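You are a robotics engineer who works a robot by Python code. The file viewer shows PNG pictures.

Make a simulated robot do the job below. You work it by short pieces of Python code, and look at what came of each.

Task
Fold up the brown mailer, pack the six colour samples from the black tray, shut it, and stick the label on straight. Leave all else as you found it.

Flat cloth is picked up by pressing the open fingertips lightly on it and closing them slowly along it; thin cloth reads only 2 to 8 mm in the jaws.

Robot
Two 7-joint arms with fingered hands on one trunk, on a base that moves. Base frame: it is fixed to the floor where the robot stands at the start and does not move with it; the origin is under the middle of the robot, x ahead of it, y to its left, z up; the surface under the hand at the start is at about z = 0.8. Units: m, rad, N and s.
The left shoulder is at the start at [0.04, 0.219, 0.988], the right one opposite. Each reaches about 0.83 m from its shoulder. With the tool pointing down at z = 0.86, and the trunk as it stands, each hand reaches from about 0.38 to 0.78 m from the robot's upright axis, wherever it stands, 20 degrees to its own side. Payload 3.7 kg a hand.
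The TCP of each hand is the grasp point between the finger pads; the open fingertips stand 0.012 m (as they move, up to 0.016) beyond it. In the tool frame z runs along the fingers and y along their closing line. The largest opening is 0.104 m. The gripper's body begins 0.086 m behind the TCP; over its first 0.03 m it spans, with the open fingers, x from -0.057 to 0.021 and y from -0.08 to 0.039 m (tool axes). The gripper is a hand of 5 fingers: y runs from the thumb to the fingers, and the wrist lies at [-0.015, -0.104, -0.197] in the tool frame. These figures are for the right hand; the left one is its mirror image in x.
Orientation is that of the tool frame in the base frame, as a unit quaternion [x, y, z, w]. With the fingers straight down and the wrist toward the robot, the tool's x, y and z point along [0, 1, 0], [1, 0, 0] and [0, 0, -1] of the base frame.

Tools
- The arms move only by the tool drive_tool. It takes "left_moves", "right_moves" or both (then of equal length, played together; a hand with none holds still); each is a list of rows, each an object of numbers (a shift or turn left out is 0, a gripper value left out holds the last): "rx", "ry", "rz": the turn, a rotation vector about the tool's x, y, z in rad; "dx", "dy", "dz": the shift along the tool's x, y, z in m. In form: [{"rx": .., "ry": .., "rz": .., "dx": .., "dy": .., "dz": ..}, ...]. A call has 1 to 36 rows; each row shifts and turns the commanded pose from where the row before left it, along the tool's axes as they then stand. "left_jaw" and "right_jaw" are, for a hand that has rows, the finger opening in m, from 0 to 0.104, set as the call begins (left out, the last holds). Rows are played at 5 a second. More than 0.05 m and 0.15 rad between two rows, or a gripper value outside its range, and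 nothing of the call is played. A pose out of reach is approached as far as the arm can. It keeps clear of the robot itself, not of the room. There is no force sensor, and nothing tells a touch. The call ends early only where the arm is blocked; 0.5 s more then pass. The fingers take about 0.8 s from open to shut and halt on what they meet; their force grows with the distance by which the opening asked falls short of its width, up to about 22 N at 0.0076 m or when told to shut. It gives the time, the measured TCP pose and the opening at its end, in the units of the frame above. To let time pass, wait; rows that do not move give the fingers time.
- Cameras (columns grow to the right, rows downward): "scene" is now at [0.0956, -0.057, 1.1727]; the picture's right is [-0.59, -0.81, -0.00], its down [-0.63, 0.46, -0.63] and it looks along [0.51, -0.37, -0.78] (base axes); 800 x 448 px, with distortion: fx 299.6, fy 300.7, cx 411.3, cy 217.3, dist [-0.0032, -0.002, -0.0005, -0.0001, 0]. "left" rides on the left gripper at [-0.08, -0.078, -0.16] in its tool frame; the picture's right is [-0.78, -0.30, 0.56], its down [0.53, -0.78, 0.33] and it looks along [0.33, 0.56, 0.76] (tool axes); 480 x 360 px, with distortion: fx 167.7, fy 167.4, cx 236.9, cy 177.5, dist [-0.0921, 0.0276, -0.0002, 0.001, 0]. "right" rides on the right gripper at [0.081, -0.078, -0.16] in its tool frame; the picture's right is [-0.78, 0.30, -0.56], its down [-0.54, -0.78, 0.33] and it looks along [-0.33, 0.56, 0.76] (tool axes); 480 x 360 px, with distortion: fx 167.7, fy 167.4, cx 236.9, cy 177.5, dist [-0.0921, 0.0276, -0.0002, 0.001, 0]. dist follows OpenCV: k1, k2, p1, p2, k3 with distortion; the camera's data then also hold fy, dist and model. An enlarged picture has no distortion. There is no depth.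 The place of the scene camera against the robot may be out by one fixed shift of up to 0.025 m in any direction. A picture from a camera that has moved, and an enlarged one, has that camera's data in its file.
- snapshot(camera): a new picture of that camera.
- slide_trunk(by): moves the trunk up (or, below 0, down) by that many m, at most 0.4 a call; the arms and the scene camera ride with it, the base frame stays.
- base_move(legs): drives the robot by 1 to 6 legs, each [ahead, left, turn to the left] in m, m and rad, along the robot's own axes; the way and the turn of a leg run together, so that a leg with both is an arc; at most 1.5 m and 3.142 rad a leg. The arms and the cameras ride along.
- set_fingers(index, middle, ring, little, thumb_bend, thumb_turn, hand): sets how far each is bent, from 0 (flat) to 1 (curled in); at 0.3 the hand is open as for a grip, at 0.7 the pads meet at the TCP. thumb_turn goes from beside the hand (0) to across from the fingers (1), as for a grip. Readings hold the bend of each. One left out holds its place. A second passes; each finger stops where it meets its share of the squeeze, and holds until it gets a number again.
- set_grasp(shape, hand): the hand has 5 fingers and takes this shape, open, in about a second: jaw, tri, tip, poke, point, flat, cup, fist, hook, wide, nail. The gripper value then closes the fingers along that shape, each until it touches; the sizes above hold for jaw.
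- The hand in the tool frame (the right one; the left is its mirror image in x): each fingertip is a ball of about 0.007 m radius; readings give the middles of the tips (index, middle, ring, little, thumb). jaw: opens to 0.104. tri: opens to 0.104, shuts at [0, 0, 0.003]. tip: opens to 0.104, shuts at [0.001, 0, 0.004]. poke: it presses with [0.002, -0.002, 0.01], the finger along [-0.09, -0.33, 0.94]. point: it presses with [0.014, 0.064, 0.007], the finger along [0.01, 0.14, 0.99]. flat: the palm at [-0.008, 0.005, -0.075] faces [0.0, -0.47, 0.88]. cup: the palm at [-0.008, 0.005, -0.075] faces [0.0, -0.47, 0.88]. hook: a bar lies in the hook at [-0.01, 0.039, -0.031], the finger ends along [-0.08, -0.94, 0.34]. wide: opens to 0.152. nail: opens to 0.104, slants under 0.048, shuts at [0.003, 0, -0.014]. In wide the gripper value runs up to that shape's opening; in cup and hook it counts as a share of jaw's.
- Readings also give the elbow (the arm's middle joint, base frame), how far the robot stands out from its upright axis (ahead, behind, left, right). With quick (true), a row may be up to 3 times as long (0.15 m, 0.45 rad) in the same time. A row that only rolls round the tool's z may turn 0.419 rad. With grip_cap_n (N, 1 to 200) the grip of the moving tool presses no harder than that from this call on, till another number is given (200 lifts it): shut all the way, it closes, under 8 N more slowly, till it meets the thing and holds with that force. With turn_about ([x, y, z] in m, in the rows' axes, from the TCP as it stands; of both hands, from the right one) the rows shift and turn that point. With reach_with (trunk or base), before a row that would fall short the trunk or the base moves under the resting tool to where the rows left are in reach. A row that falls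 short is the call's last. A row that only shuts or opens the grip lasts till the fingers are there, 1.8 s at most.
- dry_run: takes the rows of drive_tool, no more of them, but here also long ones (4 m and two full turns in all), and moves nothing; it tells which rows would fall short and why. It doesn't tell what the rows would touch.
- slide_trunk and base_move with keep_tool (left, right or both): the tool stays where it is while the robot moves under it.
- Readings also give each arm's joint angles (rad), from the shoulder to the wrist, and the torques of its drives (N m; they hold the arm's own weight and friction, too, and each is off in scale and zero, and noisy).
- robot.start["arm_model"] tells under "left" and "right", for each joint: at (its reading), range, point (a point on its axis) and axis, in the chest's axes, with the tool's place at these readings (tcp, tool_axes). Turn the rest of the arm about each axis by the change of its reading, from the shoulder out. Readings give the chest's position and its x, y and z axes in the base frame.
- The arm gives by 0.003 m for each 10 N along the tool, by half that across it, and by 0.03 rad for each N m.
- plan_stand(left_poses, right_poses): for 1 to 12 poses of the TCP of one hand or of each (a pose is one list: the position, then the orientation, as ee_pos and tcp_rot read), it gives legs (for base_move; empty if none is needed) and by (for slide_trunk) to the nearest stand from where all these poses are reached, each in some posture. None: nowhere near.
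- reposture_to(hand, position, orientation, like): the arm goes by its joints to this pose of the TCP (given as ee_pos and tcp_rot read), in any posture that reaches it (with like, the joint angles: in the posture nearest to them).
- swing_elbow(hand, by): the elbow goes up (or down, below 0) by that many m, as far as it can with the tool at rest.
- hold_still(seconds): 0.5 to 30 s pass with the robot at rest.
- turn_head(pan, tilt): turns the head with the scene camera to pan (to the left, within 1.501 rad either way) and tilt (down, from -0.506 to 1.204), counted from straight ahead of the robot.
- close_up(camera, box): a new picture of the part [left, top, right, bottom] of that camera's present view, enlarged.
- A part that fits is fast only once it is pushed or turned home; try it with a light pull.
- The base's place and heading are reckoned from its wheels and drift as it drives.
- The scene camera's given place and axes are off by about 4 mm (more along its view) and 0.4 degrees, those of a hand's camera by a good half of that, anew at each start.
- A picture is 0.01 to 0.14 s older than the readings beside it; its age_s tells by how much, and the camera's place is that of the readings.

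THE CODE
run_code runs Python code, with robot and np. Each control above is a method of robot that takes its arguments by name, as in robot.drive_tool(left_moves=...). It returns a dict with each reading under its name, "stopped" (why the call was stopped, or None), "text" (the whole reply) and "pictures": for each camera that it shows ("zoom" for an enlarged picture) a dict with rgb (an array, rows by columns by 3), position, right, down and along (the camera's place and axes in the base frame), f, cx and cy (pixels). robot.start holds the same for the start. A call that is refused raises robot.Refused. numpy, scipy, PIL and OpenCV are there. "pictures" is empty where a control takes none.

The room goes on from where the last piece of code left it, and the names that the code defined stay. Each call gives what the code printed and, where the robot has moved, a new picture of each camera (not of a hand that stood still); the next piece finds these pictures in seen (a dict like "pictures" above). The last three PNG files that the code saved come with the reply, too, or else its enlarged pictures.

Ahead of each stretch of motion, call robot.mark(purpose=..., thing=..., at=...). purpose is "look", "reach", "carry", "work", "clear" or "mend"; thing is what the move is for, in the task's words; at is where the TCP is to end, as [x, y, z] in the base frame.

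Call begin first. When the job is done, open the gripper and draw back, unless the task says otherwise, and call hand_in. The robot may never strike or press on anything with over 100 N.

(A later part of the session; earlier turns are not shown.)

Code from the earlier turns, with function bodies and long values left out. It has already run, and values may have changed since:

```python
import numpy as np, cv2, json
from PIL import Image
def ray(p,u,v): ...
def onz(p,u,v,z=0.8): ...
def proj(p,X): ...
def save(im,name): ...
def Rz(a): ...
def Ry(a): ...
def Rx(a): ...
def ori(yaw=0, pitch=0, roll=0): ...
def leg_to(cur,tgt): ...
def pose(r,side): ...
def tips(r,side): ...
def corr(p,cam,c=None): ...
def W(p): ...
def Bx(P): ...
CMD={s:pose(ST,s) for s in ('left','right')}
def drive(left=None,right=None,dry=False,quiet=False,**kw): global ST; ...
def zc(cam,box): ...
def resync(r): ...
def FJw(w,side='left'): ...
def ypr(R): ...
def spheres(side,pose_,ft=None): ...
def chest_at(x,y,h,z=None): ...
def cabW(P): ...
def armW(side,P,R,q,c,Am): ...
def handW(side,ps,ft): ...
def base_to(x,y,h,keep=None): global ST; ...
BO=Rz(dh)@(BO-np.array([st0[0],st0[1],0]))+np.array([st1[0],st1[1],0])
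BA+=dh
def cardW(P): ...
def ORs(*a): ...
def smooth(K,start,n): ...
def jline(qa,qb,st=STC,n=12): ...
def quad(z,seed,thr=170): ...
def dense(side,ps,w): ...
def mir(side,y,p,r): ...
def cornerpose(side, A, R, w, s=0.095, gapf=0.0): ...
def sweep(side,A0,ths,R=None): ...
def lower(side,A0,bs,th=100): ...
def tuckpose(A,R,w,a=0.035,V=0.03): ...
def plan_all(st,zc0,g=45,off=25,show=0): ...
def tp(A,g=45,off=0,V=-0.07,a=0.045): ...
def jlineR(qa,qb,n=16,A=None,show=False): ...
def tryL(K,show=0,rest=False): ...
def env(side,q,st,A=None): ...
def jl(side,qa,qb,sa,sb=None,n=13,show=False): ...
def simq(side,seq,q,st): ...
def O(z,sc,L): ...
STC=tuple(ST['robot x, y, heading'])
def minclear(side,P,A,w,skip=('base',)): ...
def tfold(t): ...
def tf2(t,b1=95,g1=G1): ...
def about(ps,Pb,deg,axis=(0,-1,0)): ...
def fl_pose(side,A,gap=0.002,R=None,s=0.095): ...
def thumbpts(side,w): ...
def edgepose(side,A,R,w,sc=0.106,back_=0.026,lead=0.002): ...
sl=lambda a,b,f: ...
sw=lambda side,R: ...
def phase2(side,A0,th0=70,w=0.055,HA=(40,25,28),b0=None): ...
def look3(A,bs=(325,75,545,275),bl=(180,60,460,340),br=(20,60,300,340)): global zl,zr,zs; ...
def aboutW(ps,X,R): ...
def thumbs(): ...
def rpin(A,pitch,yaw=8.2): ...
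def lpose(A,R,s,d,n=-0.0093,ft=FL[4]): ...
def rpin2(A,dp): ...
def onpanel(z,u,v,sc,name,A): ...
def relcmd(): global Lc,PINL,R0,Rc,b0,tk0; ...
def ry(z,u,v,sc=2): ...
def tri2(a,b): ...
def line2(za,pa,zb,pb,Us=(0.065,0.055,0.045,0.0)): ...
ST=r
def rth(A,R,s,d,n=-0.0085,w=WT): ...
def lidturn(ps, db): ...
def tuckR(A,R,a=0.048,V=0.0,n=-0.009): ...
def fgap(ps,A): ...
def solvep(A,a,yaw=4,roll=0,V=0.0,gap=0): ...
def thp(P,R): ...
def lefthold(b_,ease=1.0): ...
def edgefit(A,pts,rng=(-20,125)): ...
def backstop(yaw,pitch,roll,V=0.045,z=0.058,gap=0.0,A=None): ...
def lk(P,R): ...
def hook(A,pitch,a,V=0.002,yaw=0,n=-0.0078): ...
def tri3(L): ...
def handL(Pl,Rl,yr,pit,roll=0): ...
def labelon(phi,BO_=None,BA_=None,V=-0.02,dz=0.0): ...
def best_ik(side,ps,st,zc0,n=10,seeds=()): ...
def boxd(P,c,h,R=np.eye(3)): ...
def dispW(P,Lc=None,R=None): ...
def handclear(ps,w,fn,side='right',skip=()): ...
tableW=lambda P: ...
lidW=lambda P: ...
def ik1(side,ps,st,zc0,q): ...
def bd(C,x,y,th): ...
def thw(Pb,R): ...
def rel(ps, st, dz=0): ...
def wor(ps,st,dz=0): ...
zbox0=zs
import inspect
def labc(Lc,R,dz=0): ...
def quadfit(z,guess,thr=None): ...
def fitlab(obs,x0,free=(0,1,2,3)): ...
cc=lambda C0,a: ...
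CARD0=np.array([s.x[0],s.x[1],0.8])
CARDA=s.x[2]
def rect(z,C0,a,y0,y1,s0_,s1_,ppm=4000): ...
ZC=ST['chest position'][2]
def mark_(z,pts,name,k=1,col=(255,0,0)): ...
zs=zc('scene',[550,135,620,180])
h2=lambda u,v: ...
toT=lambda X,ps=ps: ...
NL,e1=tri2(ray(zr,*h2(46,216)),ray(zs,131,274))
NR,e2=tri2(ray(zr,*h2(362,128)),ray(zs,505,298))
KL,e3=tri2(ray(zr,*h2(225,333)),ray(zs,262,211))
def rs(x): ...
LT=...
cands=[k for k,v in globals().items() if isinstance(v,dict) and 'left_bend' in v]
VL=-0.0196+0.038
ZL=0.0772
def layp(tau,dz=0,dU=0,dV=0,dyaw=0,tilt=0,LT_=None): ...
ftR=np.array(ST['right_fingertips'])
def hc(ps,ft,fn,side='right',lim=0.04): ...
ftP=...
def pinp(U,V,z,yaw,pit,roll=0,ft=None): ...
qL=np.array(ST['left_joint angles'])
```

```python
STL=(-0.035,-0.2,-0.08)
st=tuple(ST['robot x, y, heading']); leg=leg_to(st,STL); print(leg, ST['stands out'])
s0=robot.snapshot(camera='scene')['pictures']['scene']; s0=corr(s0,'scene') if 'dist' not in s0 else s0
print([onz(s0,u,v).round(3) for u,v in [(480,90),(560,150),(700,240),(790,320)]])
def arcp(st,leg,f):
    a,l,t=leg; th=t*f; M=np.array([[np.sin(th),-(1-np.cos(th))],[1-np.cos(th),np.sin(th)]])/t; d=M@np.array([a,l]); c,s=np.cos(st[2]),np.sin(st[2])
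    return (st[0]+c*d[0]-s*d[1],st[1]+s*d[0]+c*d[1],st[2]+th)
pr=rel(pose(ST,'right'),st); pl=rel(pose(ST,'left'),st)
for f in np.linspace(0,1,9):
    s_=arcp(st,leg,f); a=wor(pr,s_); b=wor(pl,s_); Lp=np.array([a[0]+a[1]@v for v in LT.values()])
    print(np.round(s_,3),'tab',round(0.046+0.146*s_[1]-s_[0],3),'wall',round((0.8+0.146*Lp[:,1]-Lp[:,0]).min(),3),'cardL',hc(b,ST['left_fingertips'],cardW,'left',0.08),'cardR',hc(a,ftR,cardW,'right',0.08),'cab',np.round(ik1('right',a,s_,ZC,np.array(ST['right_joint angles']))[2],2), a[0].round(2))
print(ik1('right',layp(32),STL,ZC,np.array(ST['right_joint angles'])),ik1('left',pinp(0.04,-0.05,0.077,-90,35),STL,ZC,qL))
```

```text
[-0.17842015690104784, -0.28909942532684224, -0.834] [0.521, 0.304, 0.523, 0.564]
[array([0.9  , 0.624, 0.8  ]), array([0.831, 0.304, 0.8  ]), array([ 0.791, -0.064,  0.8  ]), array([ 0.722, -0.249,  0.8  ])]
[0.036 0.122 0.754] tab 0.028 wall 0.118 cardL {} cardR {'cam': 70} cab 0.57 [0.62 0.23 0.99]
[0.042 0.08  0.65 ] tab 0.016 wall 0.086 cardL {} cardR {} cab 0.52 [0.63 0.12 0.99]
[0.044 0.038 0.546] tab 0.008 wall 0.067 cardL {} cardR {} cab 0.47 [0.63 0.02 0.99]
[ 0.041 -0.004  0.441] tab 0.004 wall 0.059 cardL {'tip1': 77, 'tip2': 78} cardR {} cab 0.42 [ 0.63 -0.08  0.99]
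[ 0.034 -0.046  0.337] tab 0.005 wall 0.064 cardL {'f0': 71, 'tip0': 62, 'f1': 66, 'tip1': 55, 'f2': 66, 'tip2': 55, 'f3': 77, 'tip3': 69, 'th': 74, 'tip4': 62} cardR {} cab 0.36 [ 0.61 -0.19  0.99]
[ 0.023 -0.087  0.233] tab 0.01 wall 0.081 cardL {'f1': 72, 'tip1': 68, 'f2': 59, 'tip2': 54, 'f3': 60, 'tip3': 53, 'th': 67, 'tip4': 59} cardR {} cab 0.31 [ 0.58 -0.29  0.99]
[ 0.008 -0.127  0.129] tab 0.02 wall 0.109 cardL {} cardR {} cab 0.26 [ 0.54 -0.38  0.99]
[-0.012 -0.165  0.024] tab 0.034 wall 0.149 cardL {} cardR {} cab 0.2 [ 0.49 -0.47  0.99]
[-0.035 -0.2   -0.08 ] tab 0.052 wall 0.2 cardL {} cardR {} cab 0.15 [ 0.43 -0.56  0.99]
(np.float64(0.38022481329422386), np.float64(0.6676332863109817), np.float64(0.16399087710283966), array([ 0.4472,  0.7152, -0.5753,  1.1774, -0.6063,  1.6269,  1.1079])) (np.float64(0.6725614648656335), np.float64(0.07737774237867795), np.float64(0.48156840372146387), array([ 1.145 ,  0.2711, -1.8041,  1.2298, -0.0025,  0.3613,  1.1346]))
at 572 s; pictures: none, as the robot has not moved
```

```python
mid=(0.005,-0.04,0.337)
legs=[leg_to(st,mid),leg_to(mid,STL)]
robot.mark(purpose='carry',thing='label',at=[float(x) for x in wor(pr,STL)[0]])
r=robot.base_move(legs=legs); ST=r; resync(r)
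print(r['stopped'],r['clock'],r['robot x, y, heading'],r['chest position'],r['right_fingertips'])
```

```text
None 575.8 [-0.0355, -0.2048, -0.081] [-0.0359, -0.2048, 1.2177] [[0.0073, 0.0022, 0.004], [-0.011, 0.0024, 0.0031], [-0.0272, 0.0011, 0.0003], [-0.0425, 0.0025, -0.0123], [-0.0002, -0.009, 0.0037]]
at 576 s; pictures: scene, right, left
```

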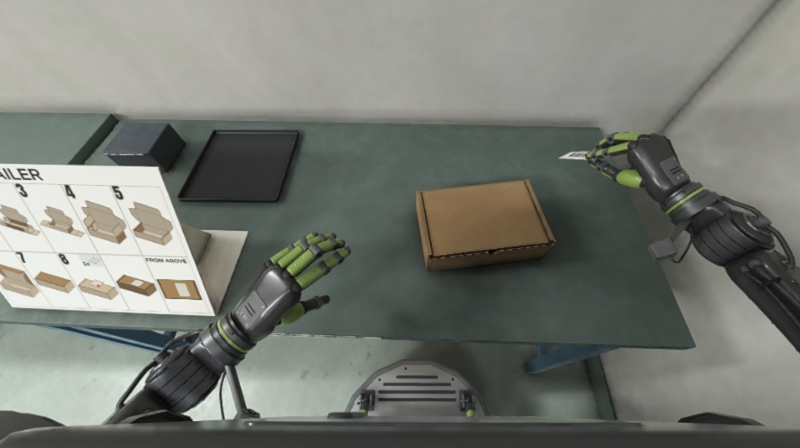

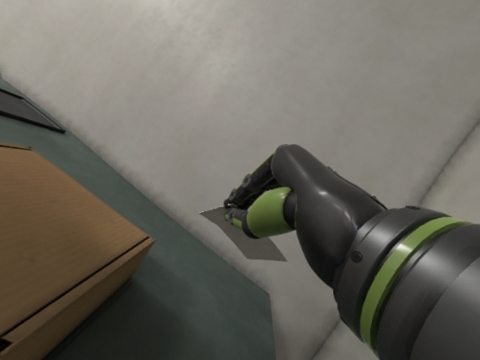

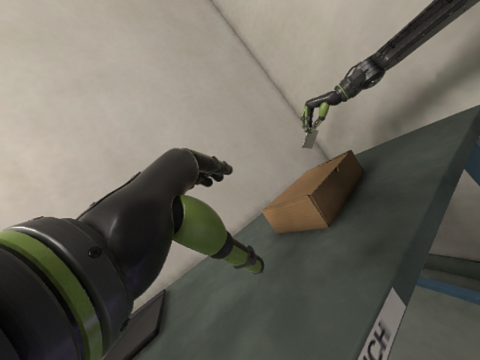

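```python
st=tuple(ST['robot x, y, heading']); ZC=ST['chest position'][2]
zb=zc('scene',[400,165,570,280]); save(zb['rgb'],'a.png')
HU,HV=0.0815,0.1272
boxc=lambda z:np.array([W((a*HU,b*HV,z)) for a,b in [(-1,-1),(1,-1),(1,1),(-1,1)]])
mark_(zb,np.vstack([boxc(0.0785),boxc(0)]),'a.png'); print(proj(zb,boxc(0.0785)),proj(zb,boxc(0)))
zl=zc('left',[240,90,400,240]); mark_(zl,np.vstack([boxc(0.0785),boxc(0)]),'b.png',2); print(proj(zl,boxc(0.0785))*2,proj(zl,boxc(0))*2)
mark_(zbox0,np.vstack([boxc(0.0785),boxc(0)]),'c.png')
```

```text
[[684.345  303.9227]
 [574.6957  54.7528]
 [137.5106  99.6426]
 [183.4532 362.9154]] [[626.8352 369.5936]
 [533.7554 134.9294]
 [135.5608 177.5542]
 [176.4649 424.1687]]
[[613.7397 278.6344]
 [401.5227 380.4323]
 [197.0594 555.0114]
 [413.1384 485.0091]] [[690.8009 386.5074]
 [458.9948 463.6164]
 [270.4966 665.525 ]
 [522.098  643.8538]]
at 576 s; pictures: a.png, b.png, c.png
```

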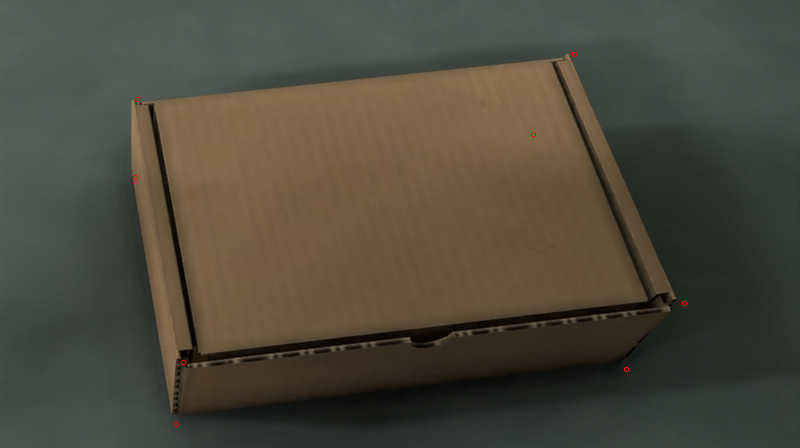

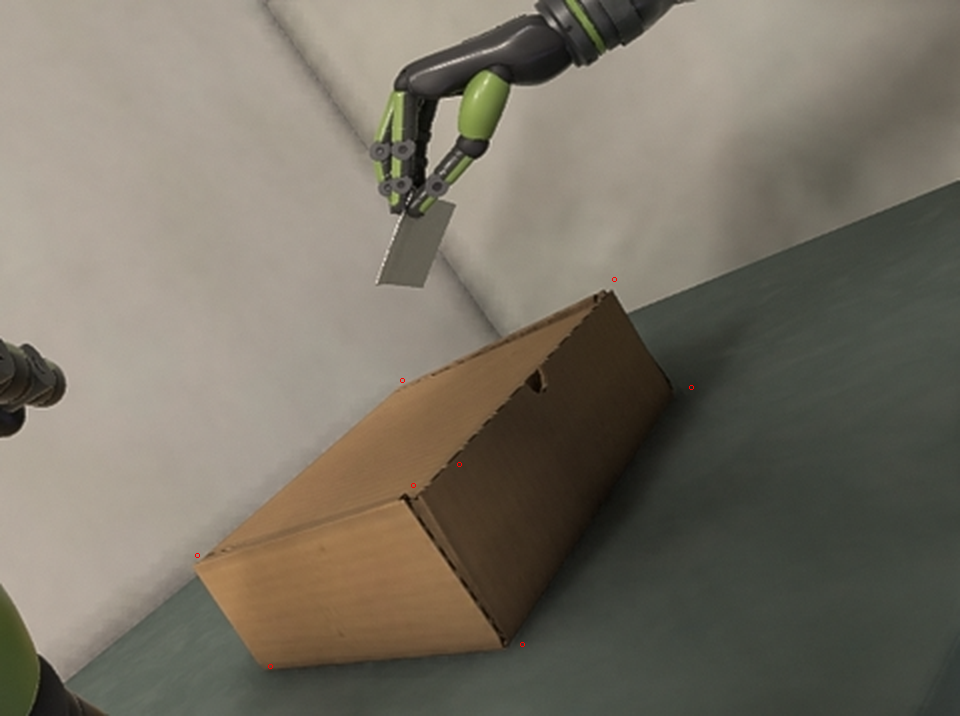

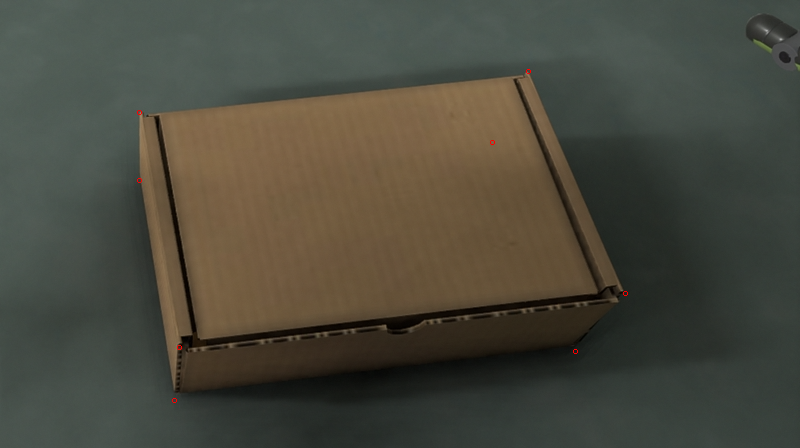

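```python
sc={'FL':(133,100),'FR':(569,55),'NR':(678,299),'NL':(177,351)}
lc={'FL':(195,565),'NL':(402,497),'NR':(608,291)}
for k in lc:
    X,e=tri2(ray(zb,*sc[k]),ray(zl,*h2(*lc[k]))); print(k,Bx(X),round(e*1000,1))
X,e=tri2(ray(zb,172,414),ray(zl,*h2(504,648))); print('bNL',Bx(X),e)
for zz in (0.877,0.879):
    print(zz,{k:Bx(onz(zb,*v,zz)).round(4).tolist() for k,v in sc.items()})
lidc=[(650,303),(552,60),(155,101),(199,354)]
ql=quadfit(zb,lidc); print(ql)
for zz in (0.875,0.877): print([Bx(onz(zb,*v,zz)).round(4).tolist() for v in lidc])
zrr=zc('right',[0,130,200,360]); mark_(zrr,np.vstack([boxc(0.0785),boxc(0)]),'a.png',2)
```

```text
FL [0.0853 0.1295 0.0741] 0.9
NL [-0.0739  0.1288  0.0758] 0.7
NR [-0.0754 -0.1281  0.0733] 1.4
bNL [-0.0748  0.1291  0.0002] 0.0013863225759516574
0.877 {'FL': [0.0827, 0.1296, 0.077], 'FR': [0.0829, -0.1248, 0.077], 'NR': [-0.0777, -0.126, 0.077], 'NL': [-0.0741, 0.1291, 0.077]}
0.879 {'FL': [0.0812, 0.1298, 0.079], 'FR': [0.0813, -0.1236, 0.079], 'NR': [-0.0787, -0.1248, 0.079], 'NL': [-0.075, 0.1294, 0.079]}
[[647.8634 300.5317]
 [549.7231  58.6325]
 [153.0391 100.5372]
 [198.5925 353.9291]]
[[-0.0772, -0.1123, 0.075], [0.0821, -0.115, 0.075], [0.0819, 0.1171, 0.075], [-0.0762, 0.1184, 0.075]]
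[[-0.0781, -0.1112, 0.077], [0.0805, -0.1138, 0.077], [0.0804, 0.1174, 0.077], [-0.0771, 0.1187, 0.077]]
at 576 s; pictures: a.png
```

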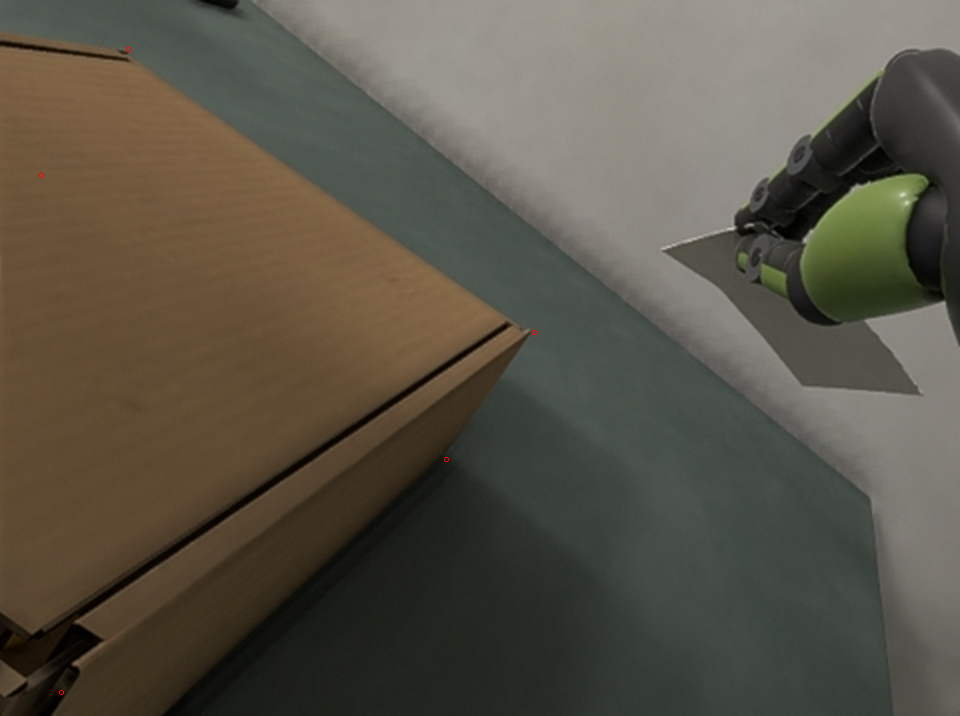

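```python
for k,a,b in [('FR',(569,55),(530,331)),('FL',(133,100),(130,53)),('NR',(678,299),(76,668)),('lidNR',(649,302),(35,634)),('lidFR',(551,60),(505,321))]:
    X,e=tri2(ray(zb,*a),ray(zrr,*h2(*b))); print(k,Bx(X),round(e*1000,1))
zl2=zc('left',[292,118,332,158]); im=Image.fromarray(zl2['rgb']).resize((960,716),Image.LANCZOS); im.save('a.png'); print(zl2['rgb'].shape)
zr=zc('right',[195,190,295,265]); im=Image.fromarray(zr['rgb']).resize((960,716),Image.LANCZOS); im.save('b.png')
ps=pose(ST,'right'); print(proj(zl2,[ps[0]+ps[1]@v for v in LT.values()])*2, proj(zr,[ps[0]+ps[1]@v for v in LT.values()])*2)
```

```text
FR [ 0.0827 -0.1246  0.0772] 0.1
FL [0.0842 0.1293 0.0756] 0.7
NR [-0.0785 -0.1251  0.0784] 0.2
lidNR [-0.0754 -0.1132  0.0732] 0.6
lidFR [ 0.0797 -0.1125  0.0769] 1.9
(358, 480, 3)
[[304.6439 519.8102]
 [447.1085 151.0643]
 [338.2996 510.1718]
 [476.9474 534.9593]
 [608.2103 208.9654]] [[ 40.082  212.0827]
 [357.8731 122.922 ]
 [226.6894 327.8563]
 [494.1913 640.5587]
 [877.6014 667.8781]]
at 576 s; pictures: a.png, b.png
```

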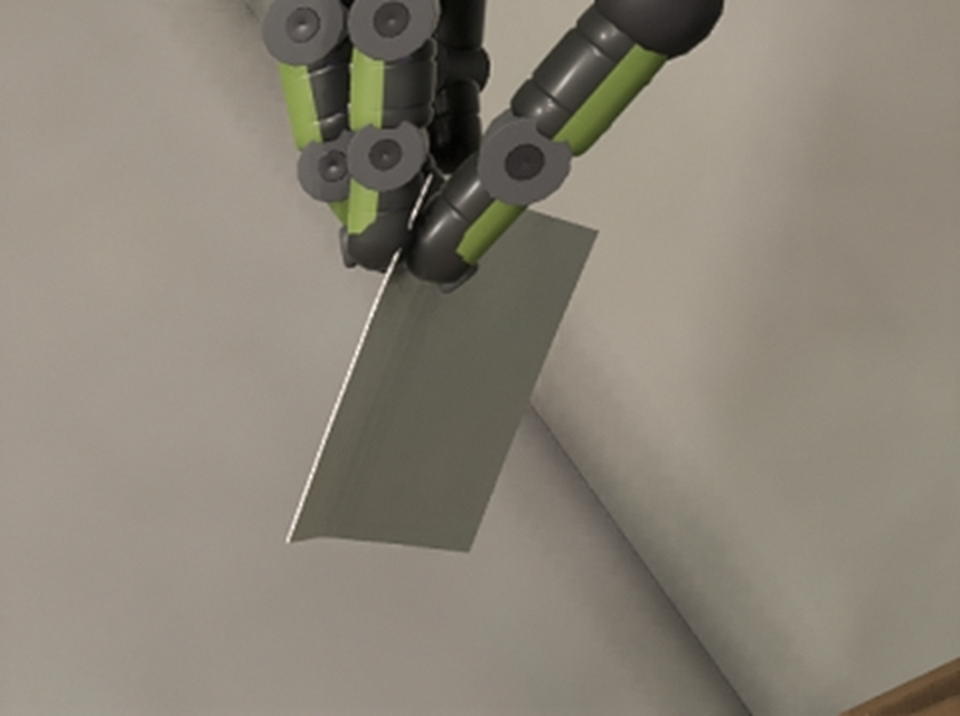

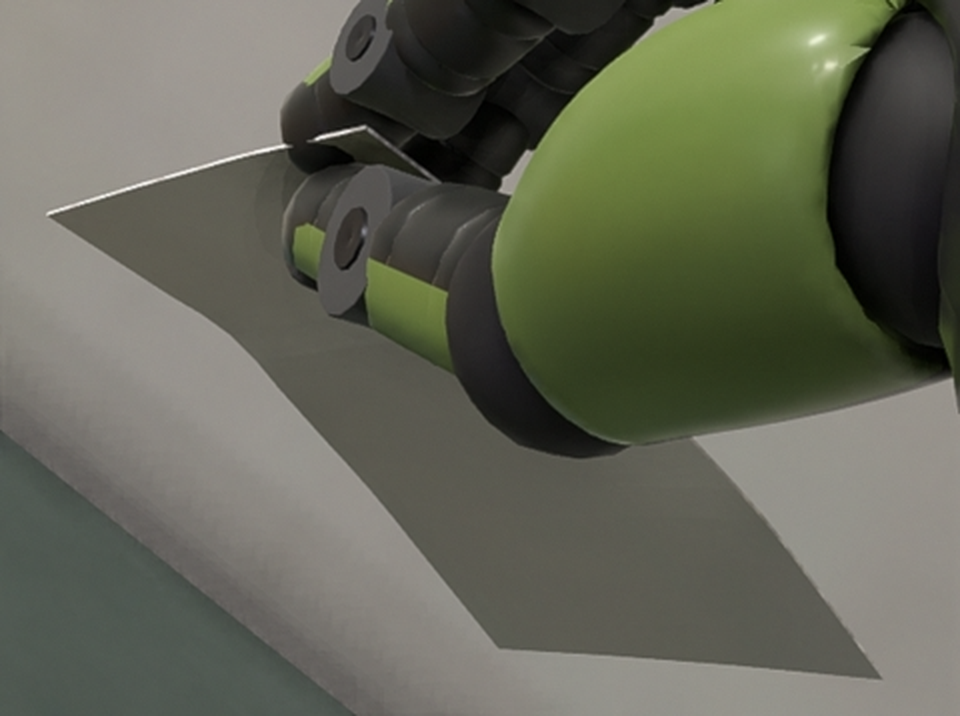

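```python
BO=BO+Rz(BA)@np.array([0.003,0.002,0]); BA=2.7; ZL=0.0755
print(BO,BA,W((0,0,0)))
robot.mark(purpose='reach',thing='label',at=[float(x) for x in pinp(0,0.01,ZL,-90,35)[0]])
r=robot.set_fingers(index=0.30,middle=0.29,ring=0.33,little=0.30,thumb_bend=0.0,thumb_turn=0.0,hand='left'); ST=r
print(r['clock'],r['left_bend'],r['left_fingertips'])
ftP=np.array(r['left_fingertips']); 
for pit in (30,35,40): print(pit,(ftP@ori(0,pit).T).round(4).tolist())
```

```text
[ 0.3979 -0.3718  0.8   ] 2.7 [ 0.3979 -0.3718  0.8   ]
577.0 [0.3, 0.28, 0.33, 0.3, 0.0, 0.76] [[-0.006, 0.0589, 0.0031], [0.0113, 0.0622, 0.0029], [0.0287, 0.0559, 0.0004], [0.0429, 0.0566, -0.0185], [-0.0361, -0.0793, -0.0136]]
30 [[0.0526, -0.006, 0.0268], [0.0553, 0.0113, 0.0286], [0.0486, 0.0287, 0.0276], [0.0398, 0.0429, 0.0443], [-0.0755, -0.0361, -0.0279]]
35 [[0.05, -0.006, 0.0312], [0.0526, 0.0113, 0.0333], [0.046, 0.0287, 0.0317], [0.0358, 0.0429, 0.0476], [-0.0728, -0.0361, -0.0343]]
40 [[0.0471, -0.006, 0.0355], [0.0495, 0.0113, 0.0378], [0.0431, 0.0287, 0.0356], [0.0315, 0.0429, 0.0506], [-0.0695, -0.0361, -0.0406]]
at 577 s; pictures: scene, left
```

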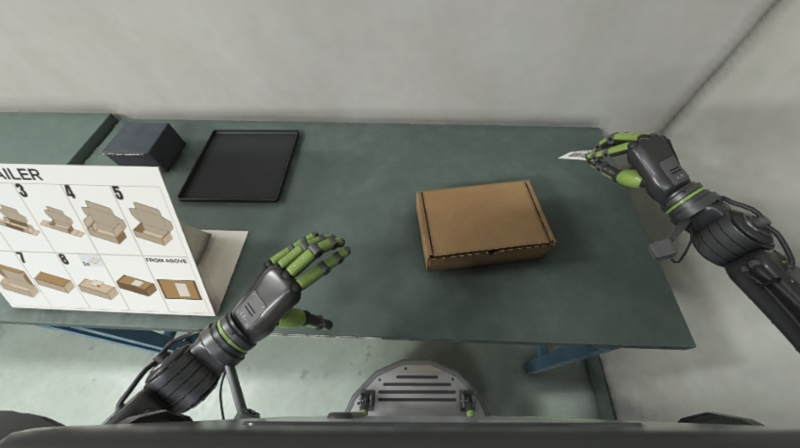

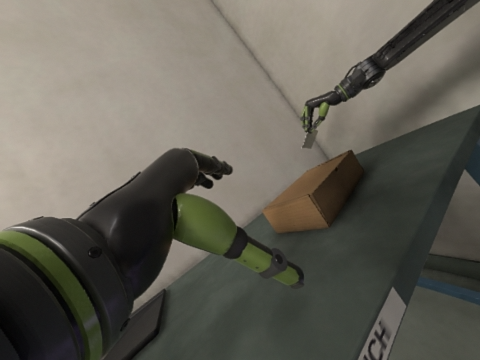

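```python
print(r['text'][:1500])
d=robot.dry_run(left_moves=[{'dx':0.0}]); print(d['text'][:600]); print(tips(ST,'left'))
print({k:v for k,v in robot.start.items() if k not in ('pictures','text','arm_model')}.keys())
```

```text
clock: 577.0
left_ee_pos: [0.2613, -0.0849, 0.9405]
left_tcp_rot: [0.824, 0.306, 0.166, 0.447]
left_gripper_width: 0.1266
left_shape: fingers
left_bend: [0.3, 0.28, 0.33, 0.3, 0.0, 0.76]
left_fingertips: [[-0.006, 0.0589, 0.0031], [0.0113, 0.0622, 0.0029], [0.0287, 0.0559, 0.0004], [0.0429, 0.0566, -0.0185], [-0.0361, -0.0793, -0.0136]]
left_joint angles: [-0.806, 0.798, -0.054, 2.292, -0.169, 0.393, 0.637]
left_joint torques: [0.31, 6.32, 2.49, 6.64, 0.28, 1.05, 0.06]
left_elbow: [-0.1039, 0.2487, 1.0491]
right_ee_pos: [0.4331, -0.5619, 0.9941]
right_tcp_rot: [0.494, 0.743, 0.376, 0.252]
right_gripper_width: 0.0
right_shape: jaw
right_bend: [0.7, 0.71, 0.72, 0.72, 0.69, 1.0]
right_fingertips: [[0.0065, 0.0007, 0.0041], [-0.011, 0.0024, 0.0031], [-0.0272, 0.0011, 0.0003], [-0.0425, 0.0025, -0.0123], [0.002, -0.0099, 0.0034]]
right_joint angles: [-0.246, 1.026, 0.03, 1.885, -0.293, 0.236, 1.279]
right_joint torques: [8.54, 10.07, 7.57, 2.55, 0.23, 0.25, 0.03]
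right_elbow: [-0.0557, -0.6946, 1.0548]
trunk travel left (down, up): [-0.455, 0.017]
robot x, y, heading: [-0.0354, -0.2048, -0.081]
stands out: [0.52, 0.304, 0.523, 0.564]
chest position: [-0.0349, -0.2035, 1.2157]
chest axes: [[0.9968, -0.0803, 0.0003], [0.0803, 0.9968, 0.0005], [-0.0003, -0.0005, 1.0]]
head pan, tilt: [0.0, 0.998]
every row is in reach
left fingertips at the last pose, as now bent (base frame): [[0.278, -0.115, 0.988], [0.292, -0.105, 0.992], [0.301, -0.09, 0.988], [0.303, -0.069, 1.0], [0.198, -0.068, 0.882]]
[[ 0.2794 -0.1151  0.9882]
 [ 0.2936 -0.1051  0.9911]
 [ 0.3032 -0.0895  0.9871]
 [ 0.3038 -0.0685  0.998 ]
 [ 0.1983 -0.0671  0.8814]]
dict_keys(['stopped', 'clock', 'left_ee_pos', 'left_tcp_rot', 'left_gripper_width', 'left_shape', 'left_bend', 'left_fingertips', 'left_joint angles', 'left_joint torques', 'left_elbow', 'right_ee_pos', 'right_tcp_rot', 'right_gripper_width', 'right_shape', 'right_bend', 'right_fingertips', 'right_joint angles', 'right_joint torques', 'right_elbow', 'trunk travel left (down, up)', 'robot x, y, heading', 'stands out', 'chest position', 'chest axes', 'head pan, tilt'])
at 577 s; pictures: scene
```

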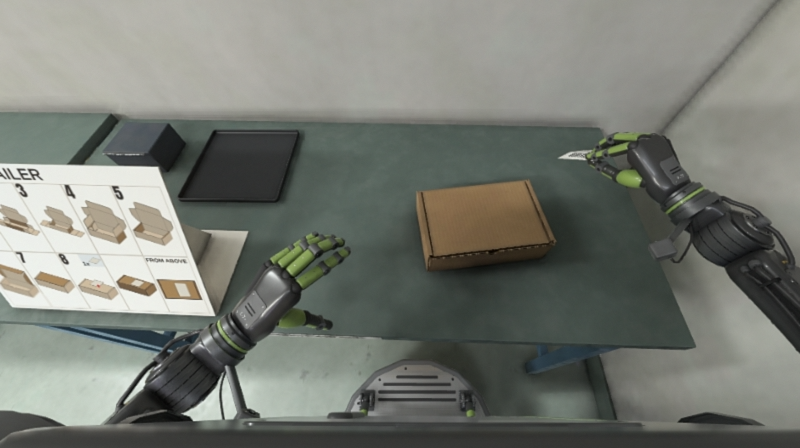

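```python
r=robot.set_grasp(shape='flat',hand='left'); ST=r
print(r['clock'],r['left_bend'],r['left_fingertips'],r['left_gripper_width'],r['right_fingertips'])
ftP=np.array(r['left_fingertips']); 
for pit in (10,15,20,25,30): print(pit,(ftP@ori(0,pit).T).round(4).tolist())
zh=zc('scene',[230,215,370,345]); save(zh['rgb'],'a.png')
zr=zc('right',[195,190,295,265]); im=Image.fromarray(zr['rgb']).resize((960,716),Image.LANCZOS); im.save('b.png')
```

```text
577.9 [0.02, 0.04, 0.05, 0.07, 0.32, 0.07] [[-0.0115, 0.0926, -0.0189], [0.0108, 0.1018, -0.014], [0.0321, 0.0927, -0.0176], [0.0531, 0.0716, -0.0298], [-0.0477, 0.0527, -0.0453]] 0.0 [[0.0058, 0.0033, 0.0039], [-0.011, 0.0024, 0.0031], [-0.0272, 0.0011, 0.0003], [-0.0425, 0.0025, -0.0123], [-0.0002, -0.0095, 0.0033]]
10 [[0.0879, -0.0115, 0.0347], [0.0978, 0.0108, 0.0315], [0.0882, 0.0321, 0.0334], [0.0653, 0.0531, 0.0418], [0.044, -0.0477, 0.0538]]
15 [[0.0846, -0.0115, 0.0422], [0.0947, 0.0108, 0.0399], [0.085, 0.0321, 0.041], [0.0614, 0.0531, 0.0473], [0.0392, -0.0477, 0.0574]]
20 [[0.0806, -0.0115, 0.0494], [0.0909, 0.0108, 0.048], [0.0811, 0.0321, 0.0482], [0.0571, 0.0531, 0.0525], [0.034, -0.0477, 0.0606]]
25 [[0.0759, -0.0115, 0.0563], [0.0863, 0.0108, 0.0557], [0.0766, 0.0321, 0.0551], [0.0523, 0.0531, 0.0573], [0.0286, -0.0477, 0.0633]]
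30 [[0.0707, -0.0115, 0.0627], [0.0812, 0.0108, 0.063], [0.0715, 0.0321, 0.0616], [0.0471, 0.0531, 0.0616], [0.023, -0.0477, 0.0656]]
at 578 s; pictures: scene, left, a.png, b.png
```

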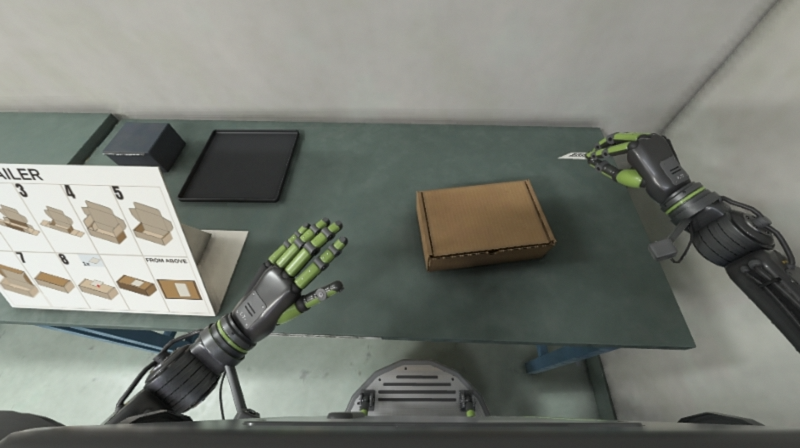

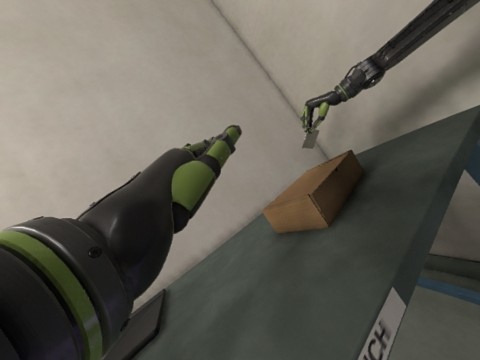

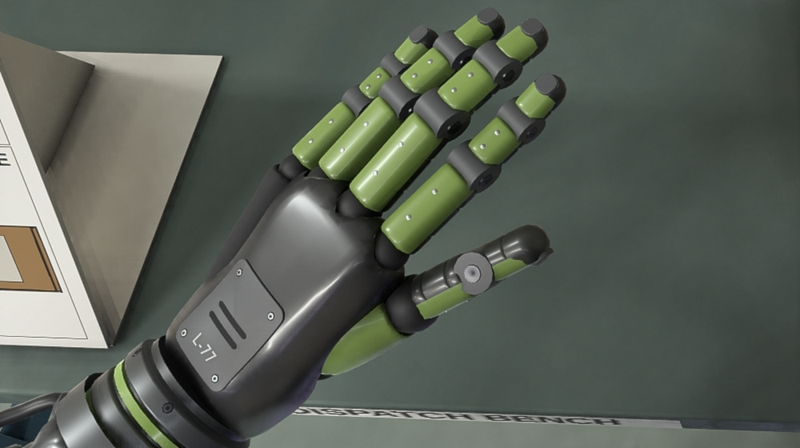

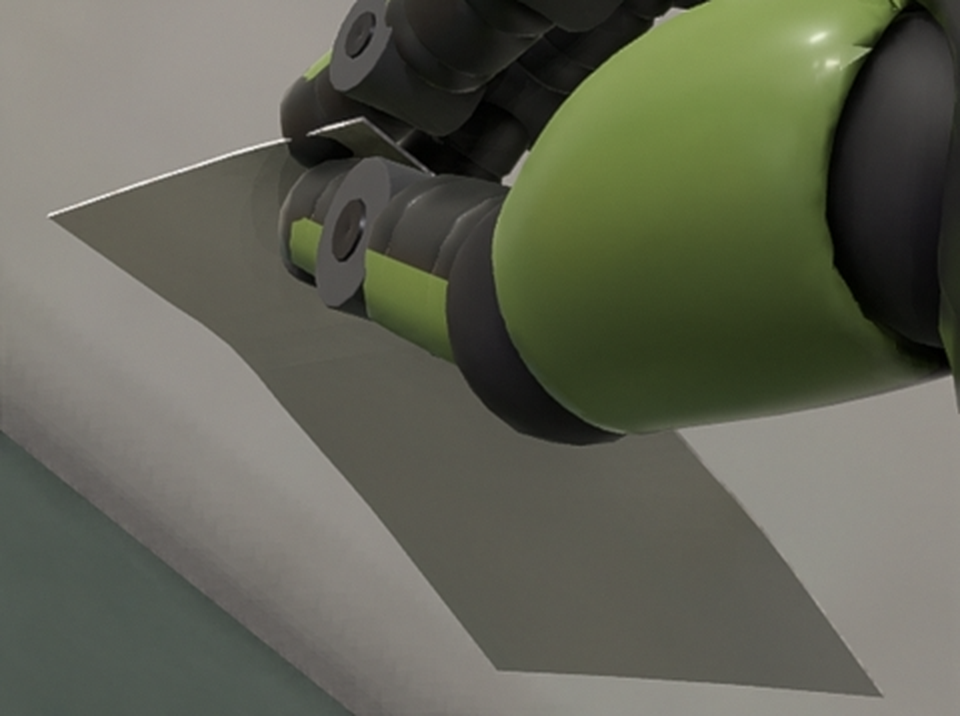

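```python
ps=pose(ST,'right')
def refit(z,px,ps):
    out={}
    for k,(u,v) in px.items():
        o,d=ray(z,*h2(u,v)); X=ps[0]+ps[1]@LT[k]; out[k]=((o+d*np.linalg.norm(X-o))-ps[0])@ps[1]
    return out
LT2=refit(zr,{'NL':(48,215),'NR':(360,118),'KL':(228,343),'FL':(497,670),'FR':(884,696)},ps); print(LT2,LT)
print([round(np.linalg.norm(LT2[a]-LT2[b]),4) for a,b in [('NL','NR'),('FL','FR'),('NL','KL'),('KL','FL'),('NR','FR')]])
LT=LT2
def pinp(U,V,z,yaw=-90,pit=24,roll=0):
    R=Rz(BA)@ori(yaw,pit,roll); c=(ftP[0]+ftP[2])/2; return (W((U,V,z+0.007))-R@c,R)
H=layp(32,dz=0.016); print(Bx(H[0]),ypr(H[1]))
midR=((CMD['right'][0]+H[0])/2+np.array([0,0,0.025]),sl(CMD['right'][1],H[1],0.55)) if False else None
RL=pinp(0.015,0.075,ZL+0.035); print(Bx(RL[0]),ypr(RL[1]),Bx(RL[0]+ftP@RL[1].T))
for U,V,z in [(0.015,0.075,ZL+0.035),(0.015,0.012,ZL),(0.03,-0.055,ZL),(-0.035,-0.055,ZL),(-0.035,0.015,ZL)]:
    print(U,V,ik1('left',pinp(U,V,z),st,ZC,qL))
```

```text
{'NL': array([ 0.017 , -0.0039,  0.0614]), 'NR': array([ 0.009 , -0.0014, -0.0133]), 'KL': array([-0.0198, -0.007 ,  0.0653]), 'FL': array([-0.0925, -0.0317,  0.0749]), 'FR': array([-0.1006, -0.0283, -0.0012])} {'NL': array([ 0.0181, -0.0049,  0.0621]), 'NR': array([ 0.009 , -0.0028, -0.0126]), 'KL': array([-0.0187, -0.0058,  0.0655]), 'FL': array([-0.0908, -0.0282,  0.0754]), 'FR': array([-0.0991, -0.0258, -0.0004])}
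[np.float64(0.0753), np.float64(0.0766), np.float64(0.0371), np.float64(0.0774), np.float64(0.1134)]
[-0.0487 -0.0331  0.1284] [ 91.   60.6 -15.7]
[0.0047 0.1522 0.0631] [-90.  24.   0.] [[-0.0068  0.0753  0.1181]
 [ 0.0155  0.0649  0.1173]
 [ 0.0368  0.0747  0.1169]
 [ 0.0578  0.0989  0.1195]
 [-0.043   0.1225  0.126 ]]
0.015 0.075 (np.float64(0.5424515323107362), np.float64(0.04948322186633875), np.float64(0.4806075081995254), array([ 1.3706,  0.6738, -2.0232,  1.66  , -0.1895,  0.3069,  1.3413]))
0.015 0.012 (np.float64(0.5215566752606158), np.float64(0.05978661821480993), np.float64(0.48060650480107164), array([ 1.3063,  0.4606, -2.0441,  1.4995,  0.0374,  0.2477,  1.1532]))
0.03 -0.055 (np.float64(0.45489760750193087), np.float64(0.09312343750515067), np.float64(0.48060707737787206), array([ 1.3434,  0.2317, -2.1107,  1.3045,  0.2887,  0.264 ,  1.0469]))
-0.035 -0.055 (np.float64(0.5318438680967641), np.float64(0.07361694835330004), np.float64(0.4806060360245274), array([ 1.275 ,  0.3141, -2.0338,  1.5653,  0.3804,  0.0404,  0.8491]))
-0.035 0.015 (np.float64(0.5236920483093419), np.float64(0.06094567134788284), np.float64(0.4806060342749912), array([ 1.2749,  0.5209, -2.0419,  1.6932,  0.1185,  0.0964,  1.0179]))
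at 578 s; pictures: none, as the robot has not moved
```

```python
s0=corr(robot.snapshot(camera='scene')['pictures']['scene'],'scene')
zk=zc('scene',[100,140,260,330]); mark_(zk,cc(CARD0,CARDA),'a.png'); print(proj(zk,cc(CARD0,CARDA)),zk['rgb'].shape)
cR=CMD['right']; cL=CMD['left']
mR=((cR[0]+H[0])/2+np.array([0,0,0.02]),sl(cR[1],H[1],0.6))
mL=((cL[0]+RL[0])/2+np.array([0,0,0.03]),sl(cL[1],RL[1],0.5))
PR=smooth([mR,H],cR,13); PL=smooth([mL,RL],cL,13)
qR=np.array(ST['right_joint angles'])
c,Am=chest_at(*st,ZC); q1,q2=qR,qL
for a,b in zip(PR,PL):
    q1,e1,m1,pw1,seg1,rad1=armW('right',a[0],a[1],q1,c,Am); q2,e2,m2,pw2,seg2,rad2=armW('left',b[0],b[1],q2,c,Am)
    print('R m%.2f'%m1,pw1[3].round(2),'cab%.2f'%(cabW(seg1)-rad1).min(),'lab z %.3f'%min((a[0]+a[1]@v)[2] for v in LT.values()),hc(a,ftR,lidW,lim=0.03),'| L m%.2f'%m2,pw2[3].round(2),'card%.3f'%(cardW(seg2)-rad2).min(),hc(b,ftP,lidW,'left',0.03),q2.round(2))
drive(left=PL,right=PR,dry=True)
```

```text
[[ 494.7961  410.3913]
 [ 367.1259   58.3261]
 [-271.635    39.9139]
 [  -0.4831  390.2356]] (448, 800, 3)
R m0.66 [-0.05 -0.69  1.05] cab0.15 lab z 0.926 {} | L m0.21 [-0.09  0.26  1.05] card0.155 {} [-0.75  0.84 -0.1   2.3  -0.18  0.34  0.66]
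R m0.72 [-0.05 -0.69  1.05] cab0.16 lab z 0.930 {} | L m0.21 [-0.05  0.27  1.05] card0.145 {} [-0.62  0.94 -0.19  2.31 -0.18  0.26  0.72]
R m0.77 [-0.04 -0.69  1.05] cab0.16 lab z 0.933 {} | L m0.21 [-0.01  0.29  1.06] card0.135 {} [-0.46  1.02 -0.31  2.3  -0.18  0.19  0.78]
R m0.83 [-0.03 -0.69  1.05] cab0.16 lab z 0.935 {} | L m0.23 [0.03 0.29 1.07] card0.126 {} [-0.24  1.1  -0.5   2.29 -0.18  0.13  0.85]
R m0.89 [-0.02 -0.69  1.05] cab0.16 lab z 0.936 {} | L m0.25 [0.07 0.3  1.08] card0.118 {} [ 0.05  1.15 -0.75  2.26 -0.19  0.09  0.93]
R m0.95 [-0.   -0.69  1.05] cab0.16 lab z 0.936 {} | L m0.30 [0.11 0.29 1.09] card0.107 {} [ 0.38  1.17 -1.05  2.22 -0.21  0.07  1.02]
R m0.92 [ 0.01 -0.69  1.04] cab0.17 lab z 0.934 {} | L m0.35 [0.14 0.29 1.11] card0.096 {} [ 0.69  1.14 -1.34  2.16 -0.22  0.07  1.1 ]
R m0.81 [ 0.03 -0.68  1.03] cab0.17 lab z 0.930 {} | L m0.42 [0.18 0.27 1.12] card0.083 {} [ 0.94  1.09 -1.57  2.09 -0.23  0.08  1.17]
R m0.71 [ 0.04 -0.67  1.03] cab0.17 lab z 0.924 {} | L m0.50 [0.21 0.26 1.13] card0.073 {} [ 1.11  1.01 -1.73  2.02 -0.23  0.11  1.23]
R m0.61 [ 0.05 -0.66  1.02] cab0.17 lab z 0.916 {} | L m0.59 [0.23 0.24 1.14] card0.062 {} [ 1.22  0.92 -1.84  1.93 -0.23  0.15  1.28]
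R m0.51 [ 0.07 -0.65  1.01] cab0.17 lab z 0.907 {} | L m0.64 [0.26 0.22 1.15] card0.056 {} [ 1.29  0.83 -1.92  1.83 -0.23  0.21  1.32]
R m0.42 [ 0.08 -0.64  1.01] cab0.17 lab z 0.897 {} | L m0.58 [0.28 0.19 1.15] card0.049 {} [ 1.34  0.73 -1.98  1.72 -0.23  0.27  1.36]
R m0.38 [ 0.09 -0.63  1.01] cab0.17 lab z 0.892 {'th': 29} | L m0.56 [0.29 0.18 1.16] card0.049 {} [ 1.36  0.68 -2.    1.66 -0.23  0.31  1.38]
every row is in reach
left fingertips at the last pose, as now bent (base frame): [[0.388, -0.295, 0.917], [0.411, -0.305, 0.917], [0.431, -0.294, 0.917], [0.451, -0.269, 0.919], [0.35, -0.251, 0.926]]
right fingertips at the last pose, as now bent (base frame): [[0.345, -0.403, 0.927], [0.362, -0.402, 0.931], [0.377, -0.405, 0.936], [0.391, -0.414, 0.947], [0.354, -0.409, 0.919]]
at 578 s; pictures: scene, a.png
```

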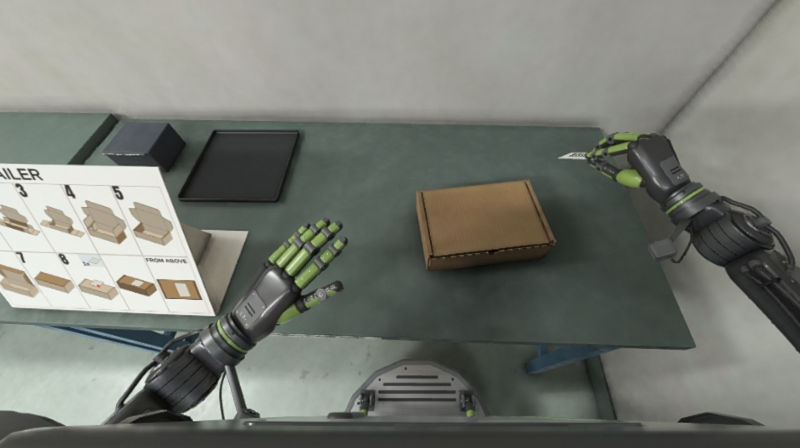

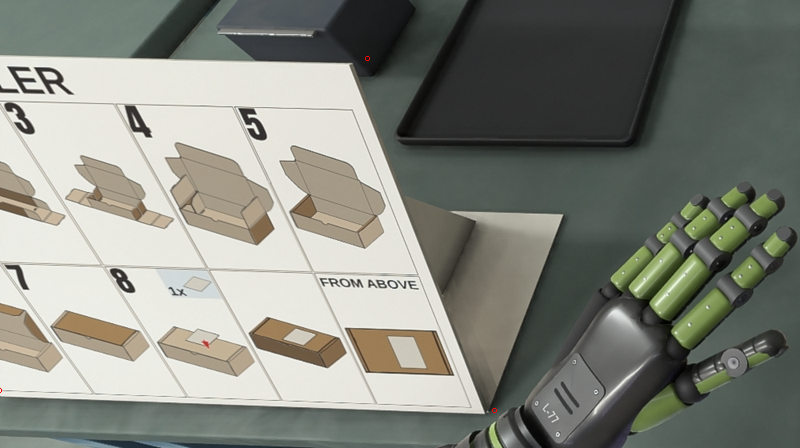

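```python
robot.mark(purpose='carry',thing='label',at=[float(x) for x in H[0]])
r=drive(left=PL,right=PR)
print(ST['right_fingertips'],ST['left_joint torques'],ST['right_joint torques'])
TGT=np.array([W((a*0.057,-0.0196+b*0.038,ZL)) for a,b in [(-1,-1),(1,-1),(1,1),(-1,1)]])
def views(sb=(430,165,560,265)):
    global zs,zr,zl
    ps=pose(ST,'right'); Lw=np.array([ps[0]+ps[1]@v for v in LT.values()])
    zs=zc('scene',sb); zr=zc('right',[190,180,310,270])
    l0=corr(robot.snapshot(camera='left')['pictures']['left'],'left'); c=proj(l0,[W((0,-0.01,0.09))])[0]; zl=zc('left',[c[0]-56,c[1]-42,c[0]+56,c[1]+42])
    return Lw
Lw=views()
mark_(zs,np.vstack([Lw,TGT]),'a.png'); mark_(zr,np.vstack([Lw,TGT]),'b.png',2); mark_(zl,np.vstack([Lw,TGT]),'c.png',2)
```

```text
t 581.8
left tcp [0.0039 0.1528 0.0628] meas-cmd mm [-0.8  0.6 -0.3] rot [ 0.004 -0.    -0.   ] w 0.0 elbow [-0.091  0.564  0.349] q [ 1.31  0.71 -1.94  1.68 -0.4   0.31  1.51]
   tips [[-0.0067, 0.0758, 0.1191], [0.0139, 0.0647, 0.1182], [0.0367, 0.0733, 0.1239], [0.0582, 0.0998, 0.1223], [-0.0373, 0.1203, 0.129]]
right tcp [-0.0485 -0.0333  0.1283] meas-cmd mm [ 0.3 -0.2 -0.1] rot [-0.002  0.002  0.003] w 0.0 elbow [-0.321 -0.252  0.207] q [ 0.45  0.74 -0.58  1.24 -0.59  1.61  1.11]
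   tips [[-0.054, -0.0292, 0.1265], [-0.0381, -0.0292, 0.1318], [-0.0225, -0.032, 0.1364], [-0.0096, -0.042, 0.1476], [-0.0457, -0.0354, 0.1183]]
[[0.0057, 0.0018, 0.0038], [-0.011, 0.0024, 0.0031], [-0.0272, 0.0011, 0.0003], [-0.0425, 0.0025, -0.0123], [0.0, -0.0101, 0.0032]] [13.02, 3.17, 6.41, 2.67, 0.3, 0.03, 0.06] [14.84, 6.82, 5.82, 2.73, 1.04, 0.11, 0.06]
at 582 s; pictures: scene, right, left, a.png, b.png, c.png
```

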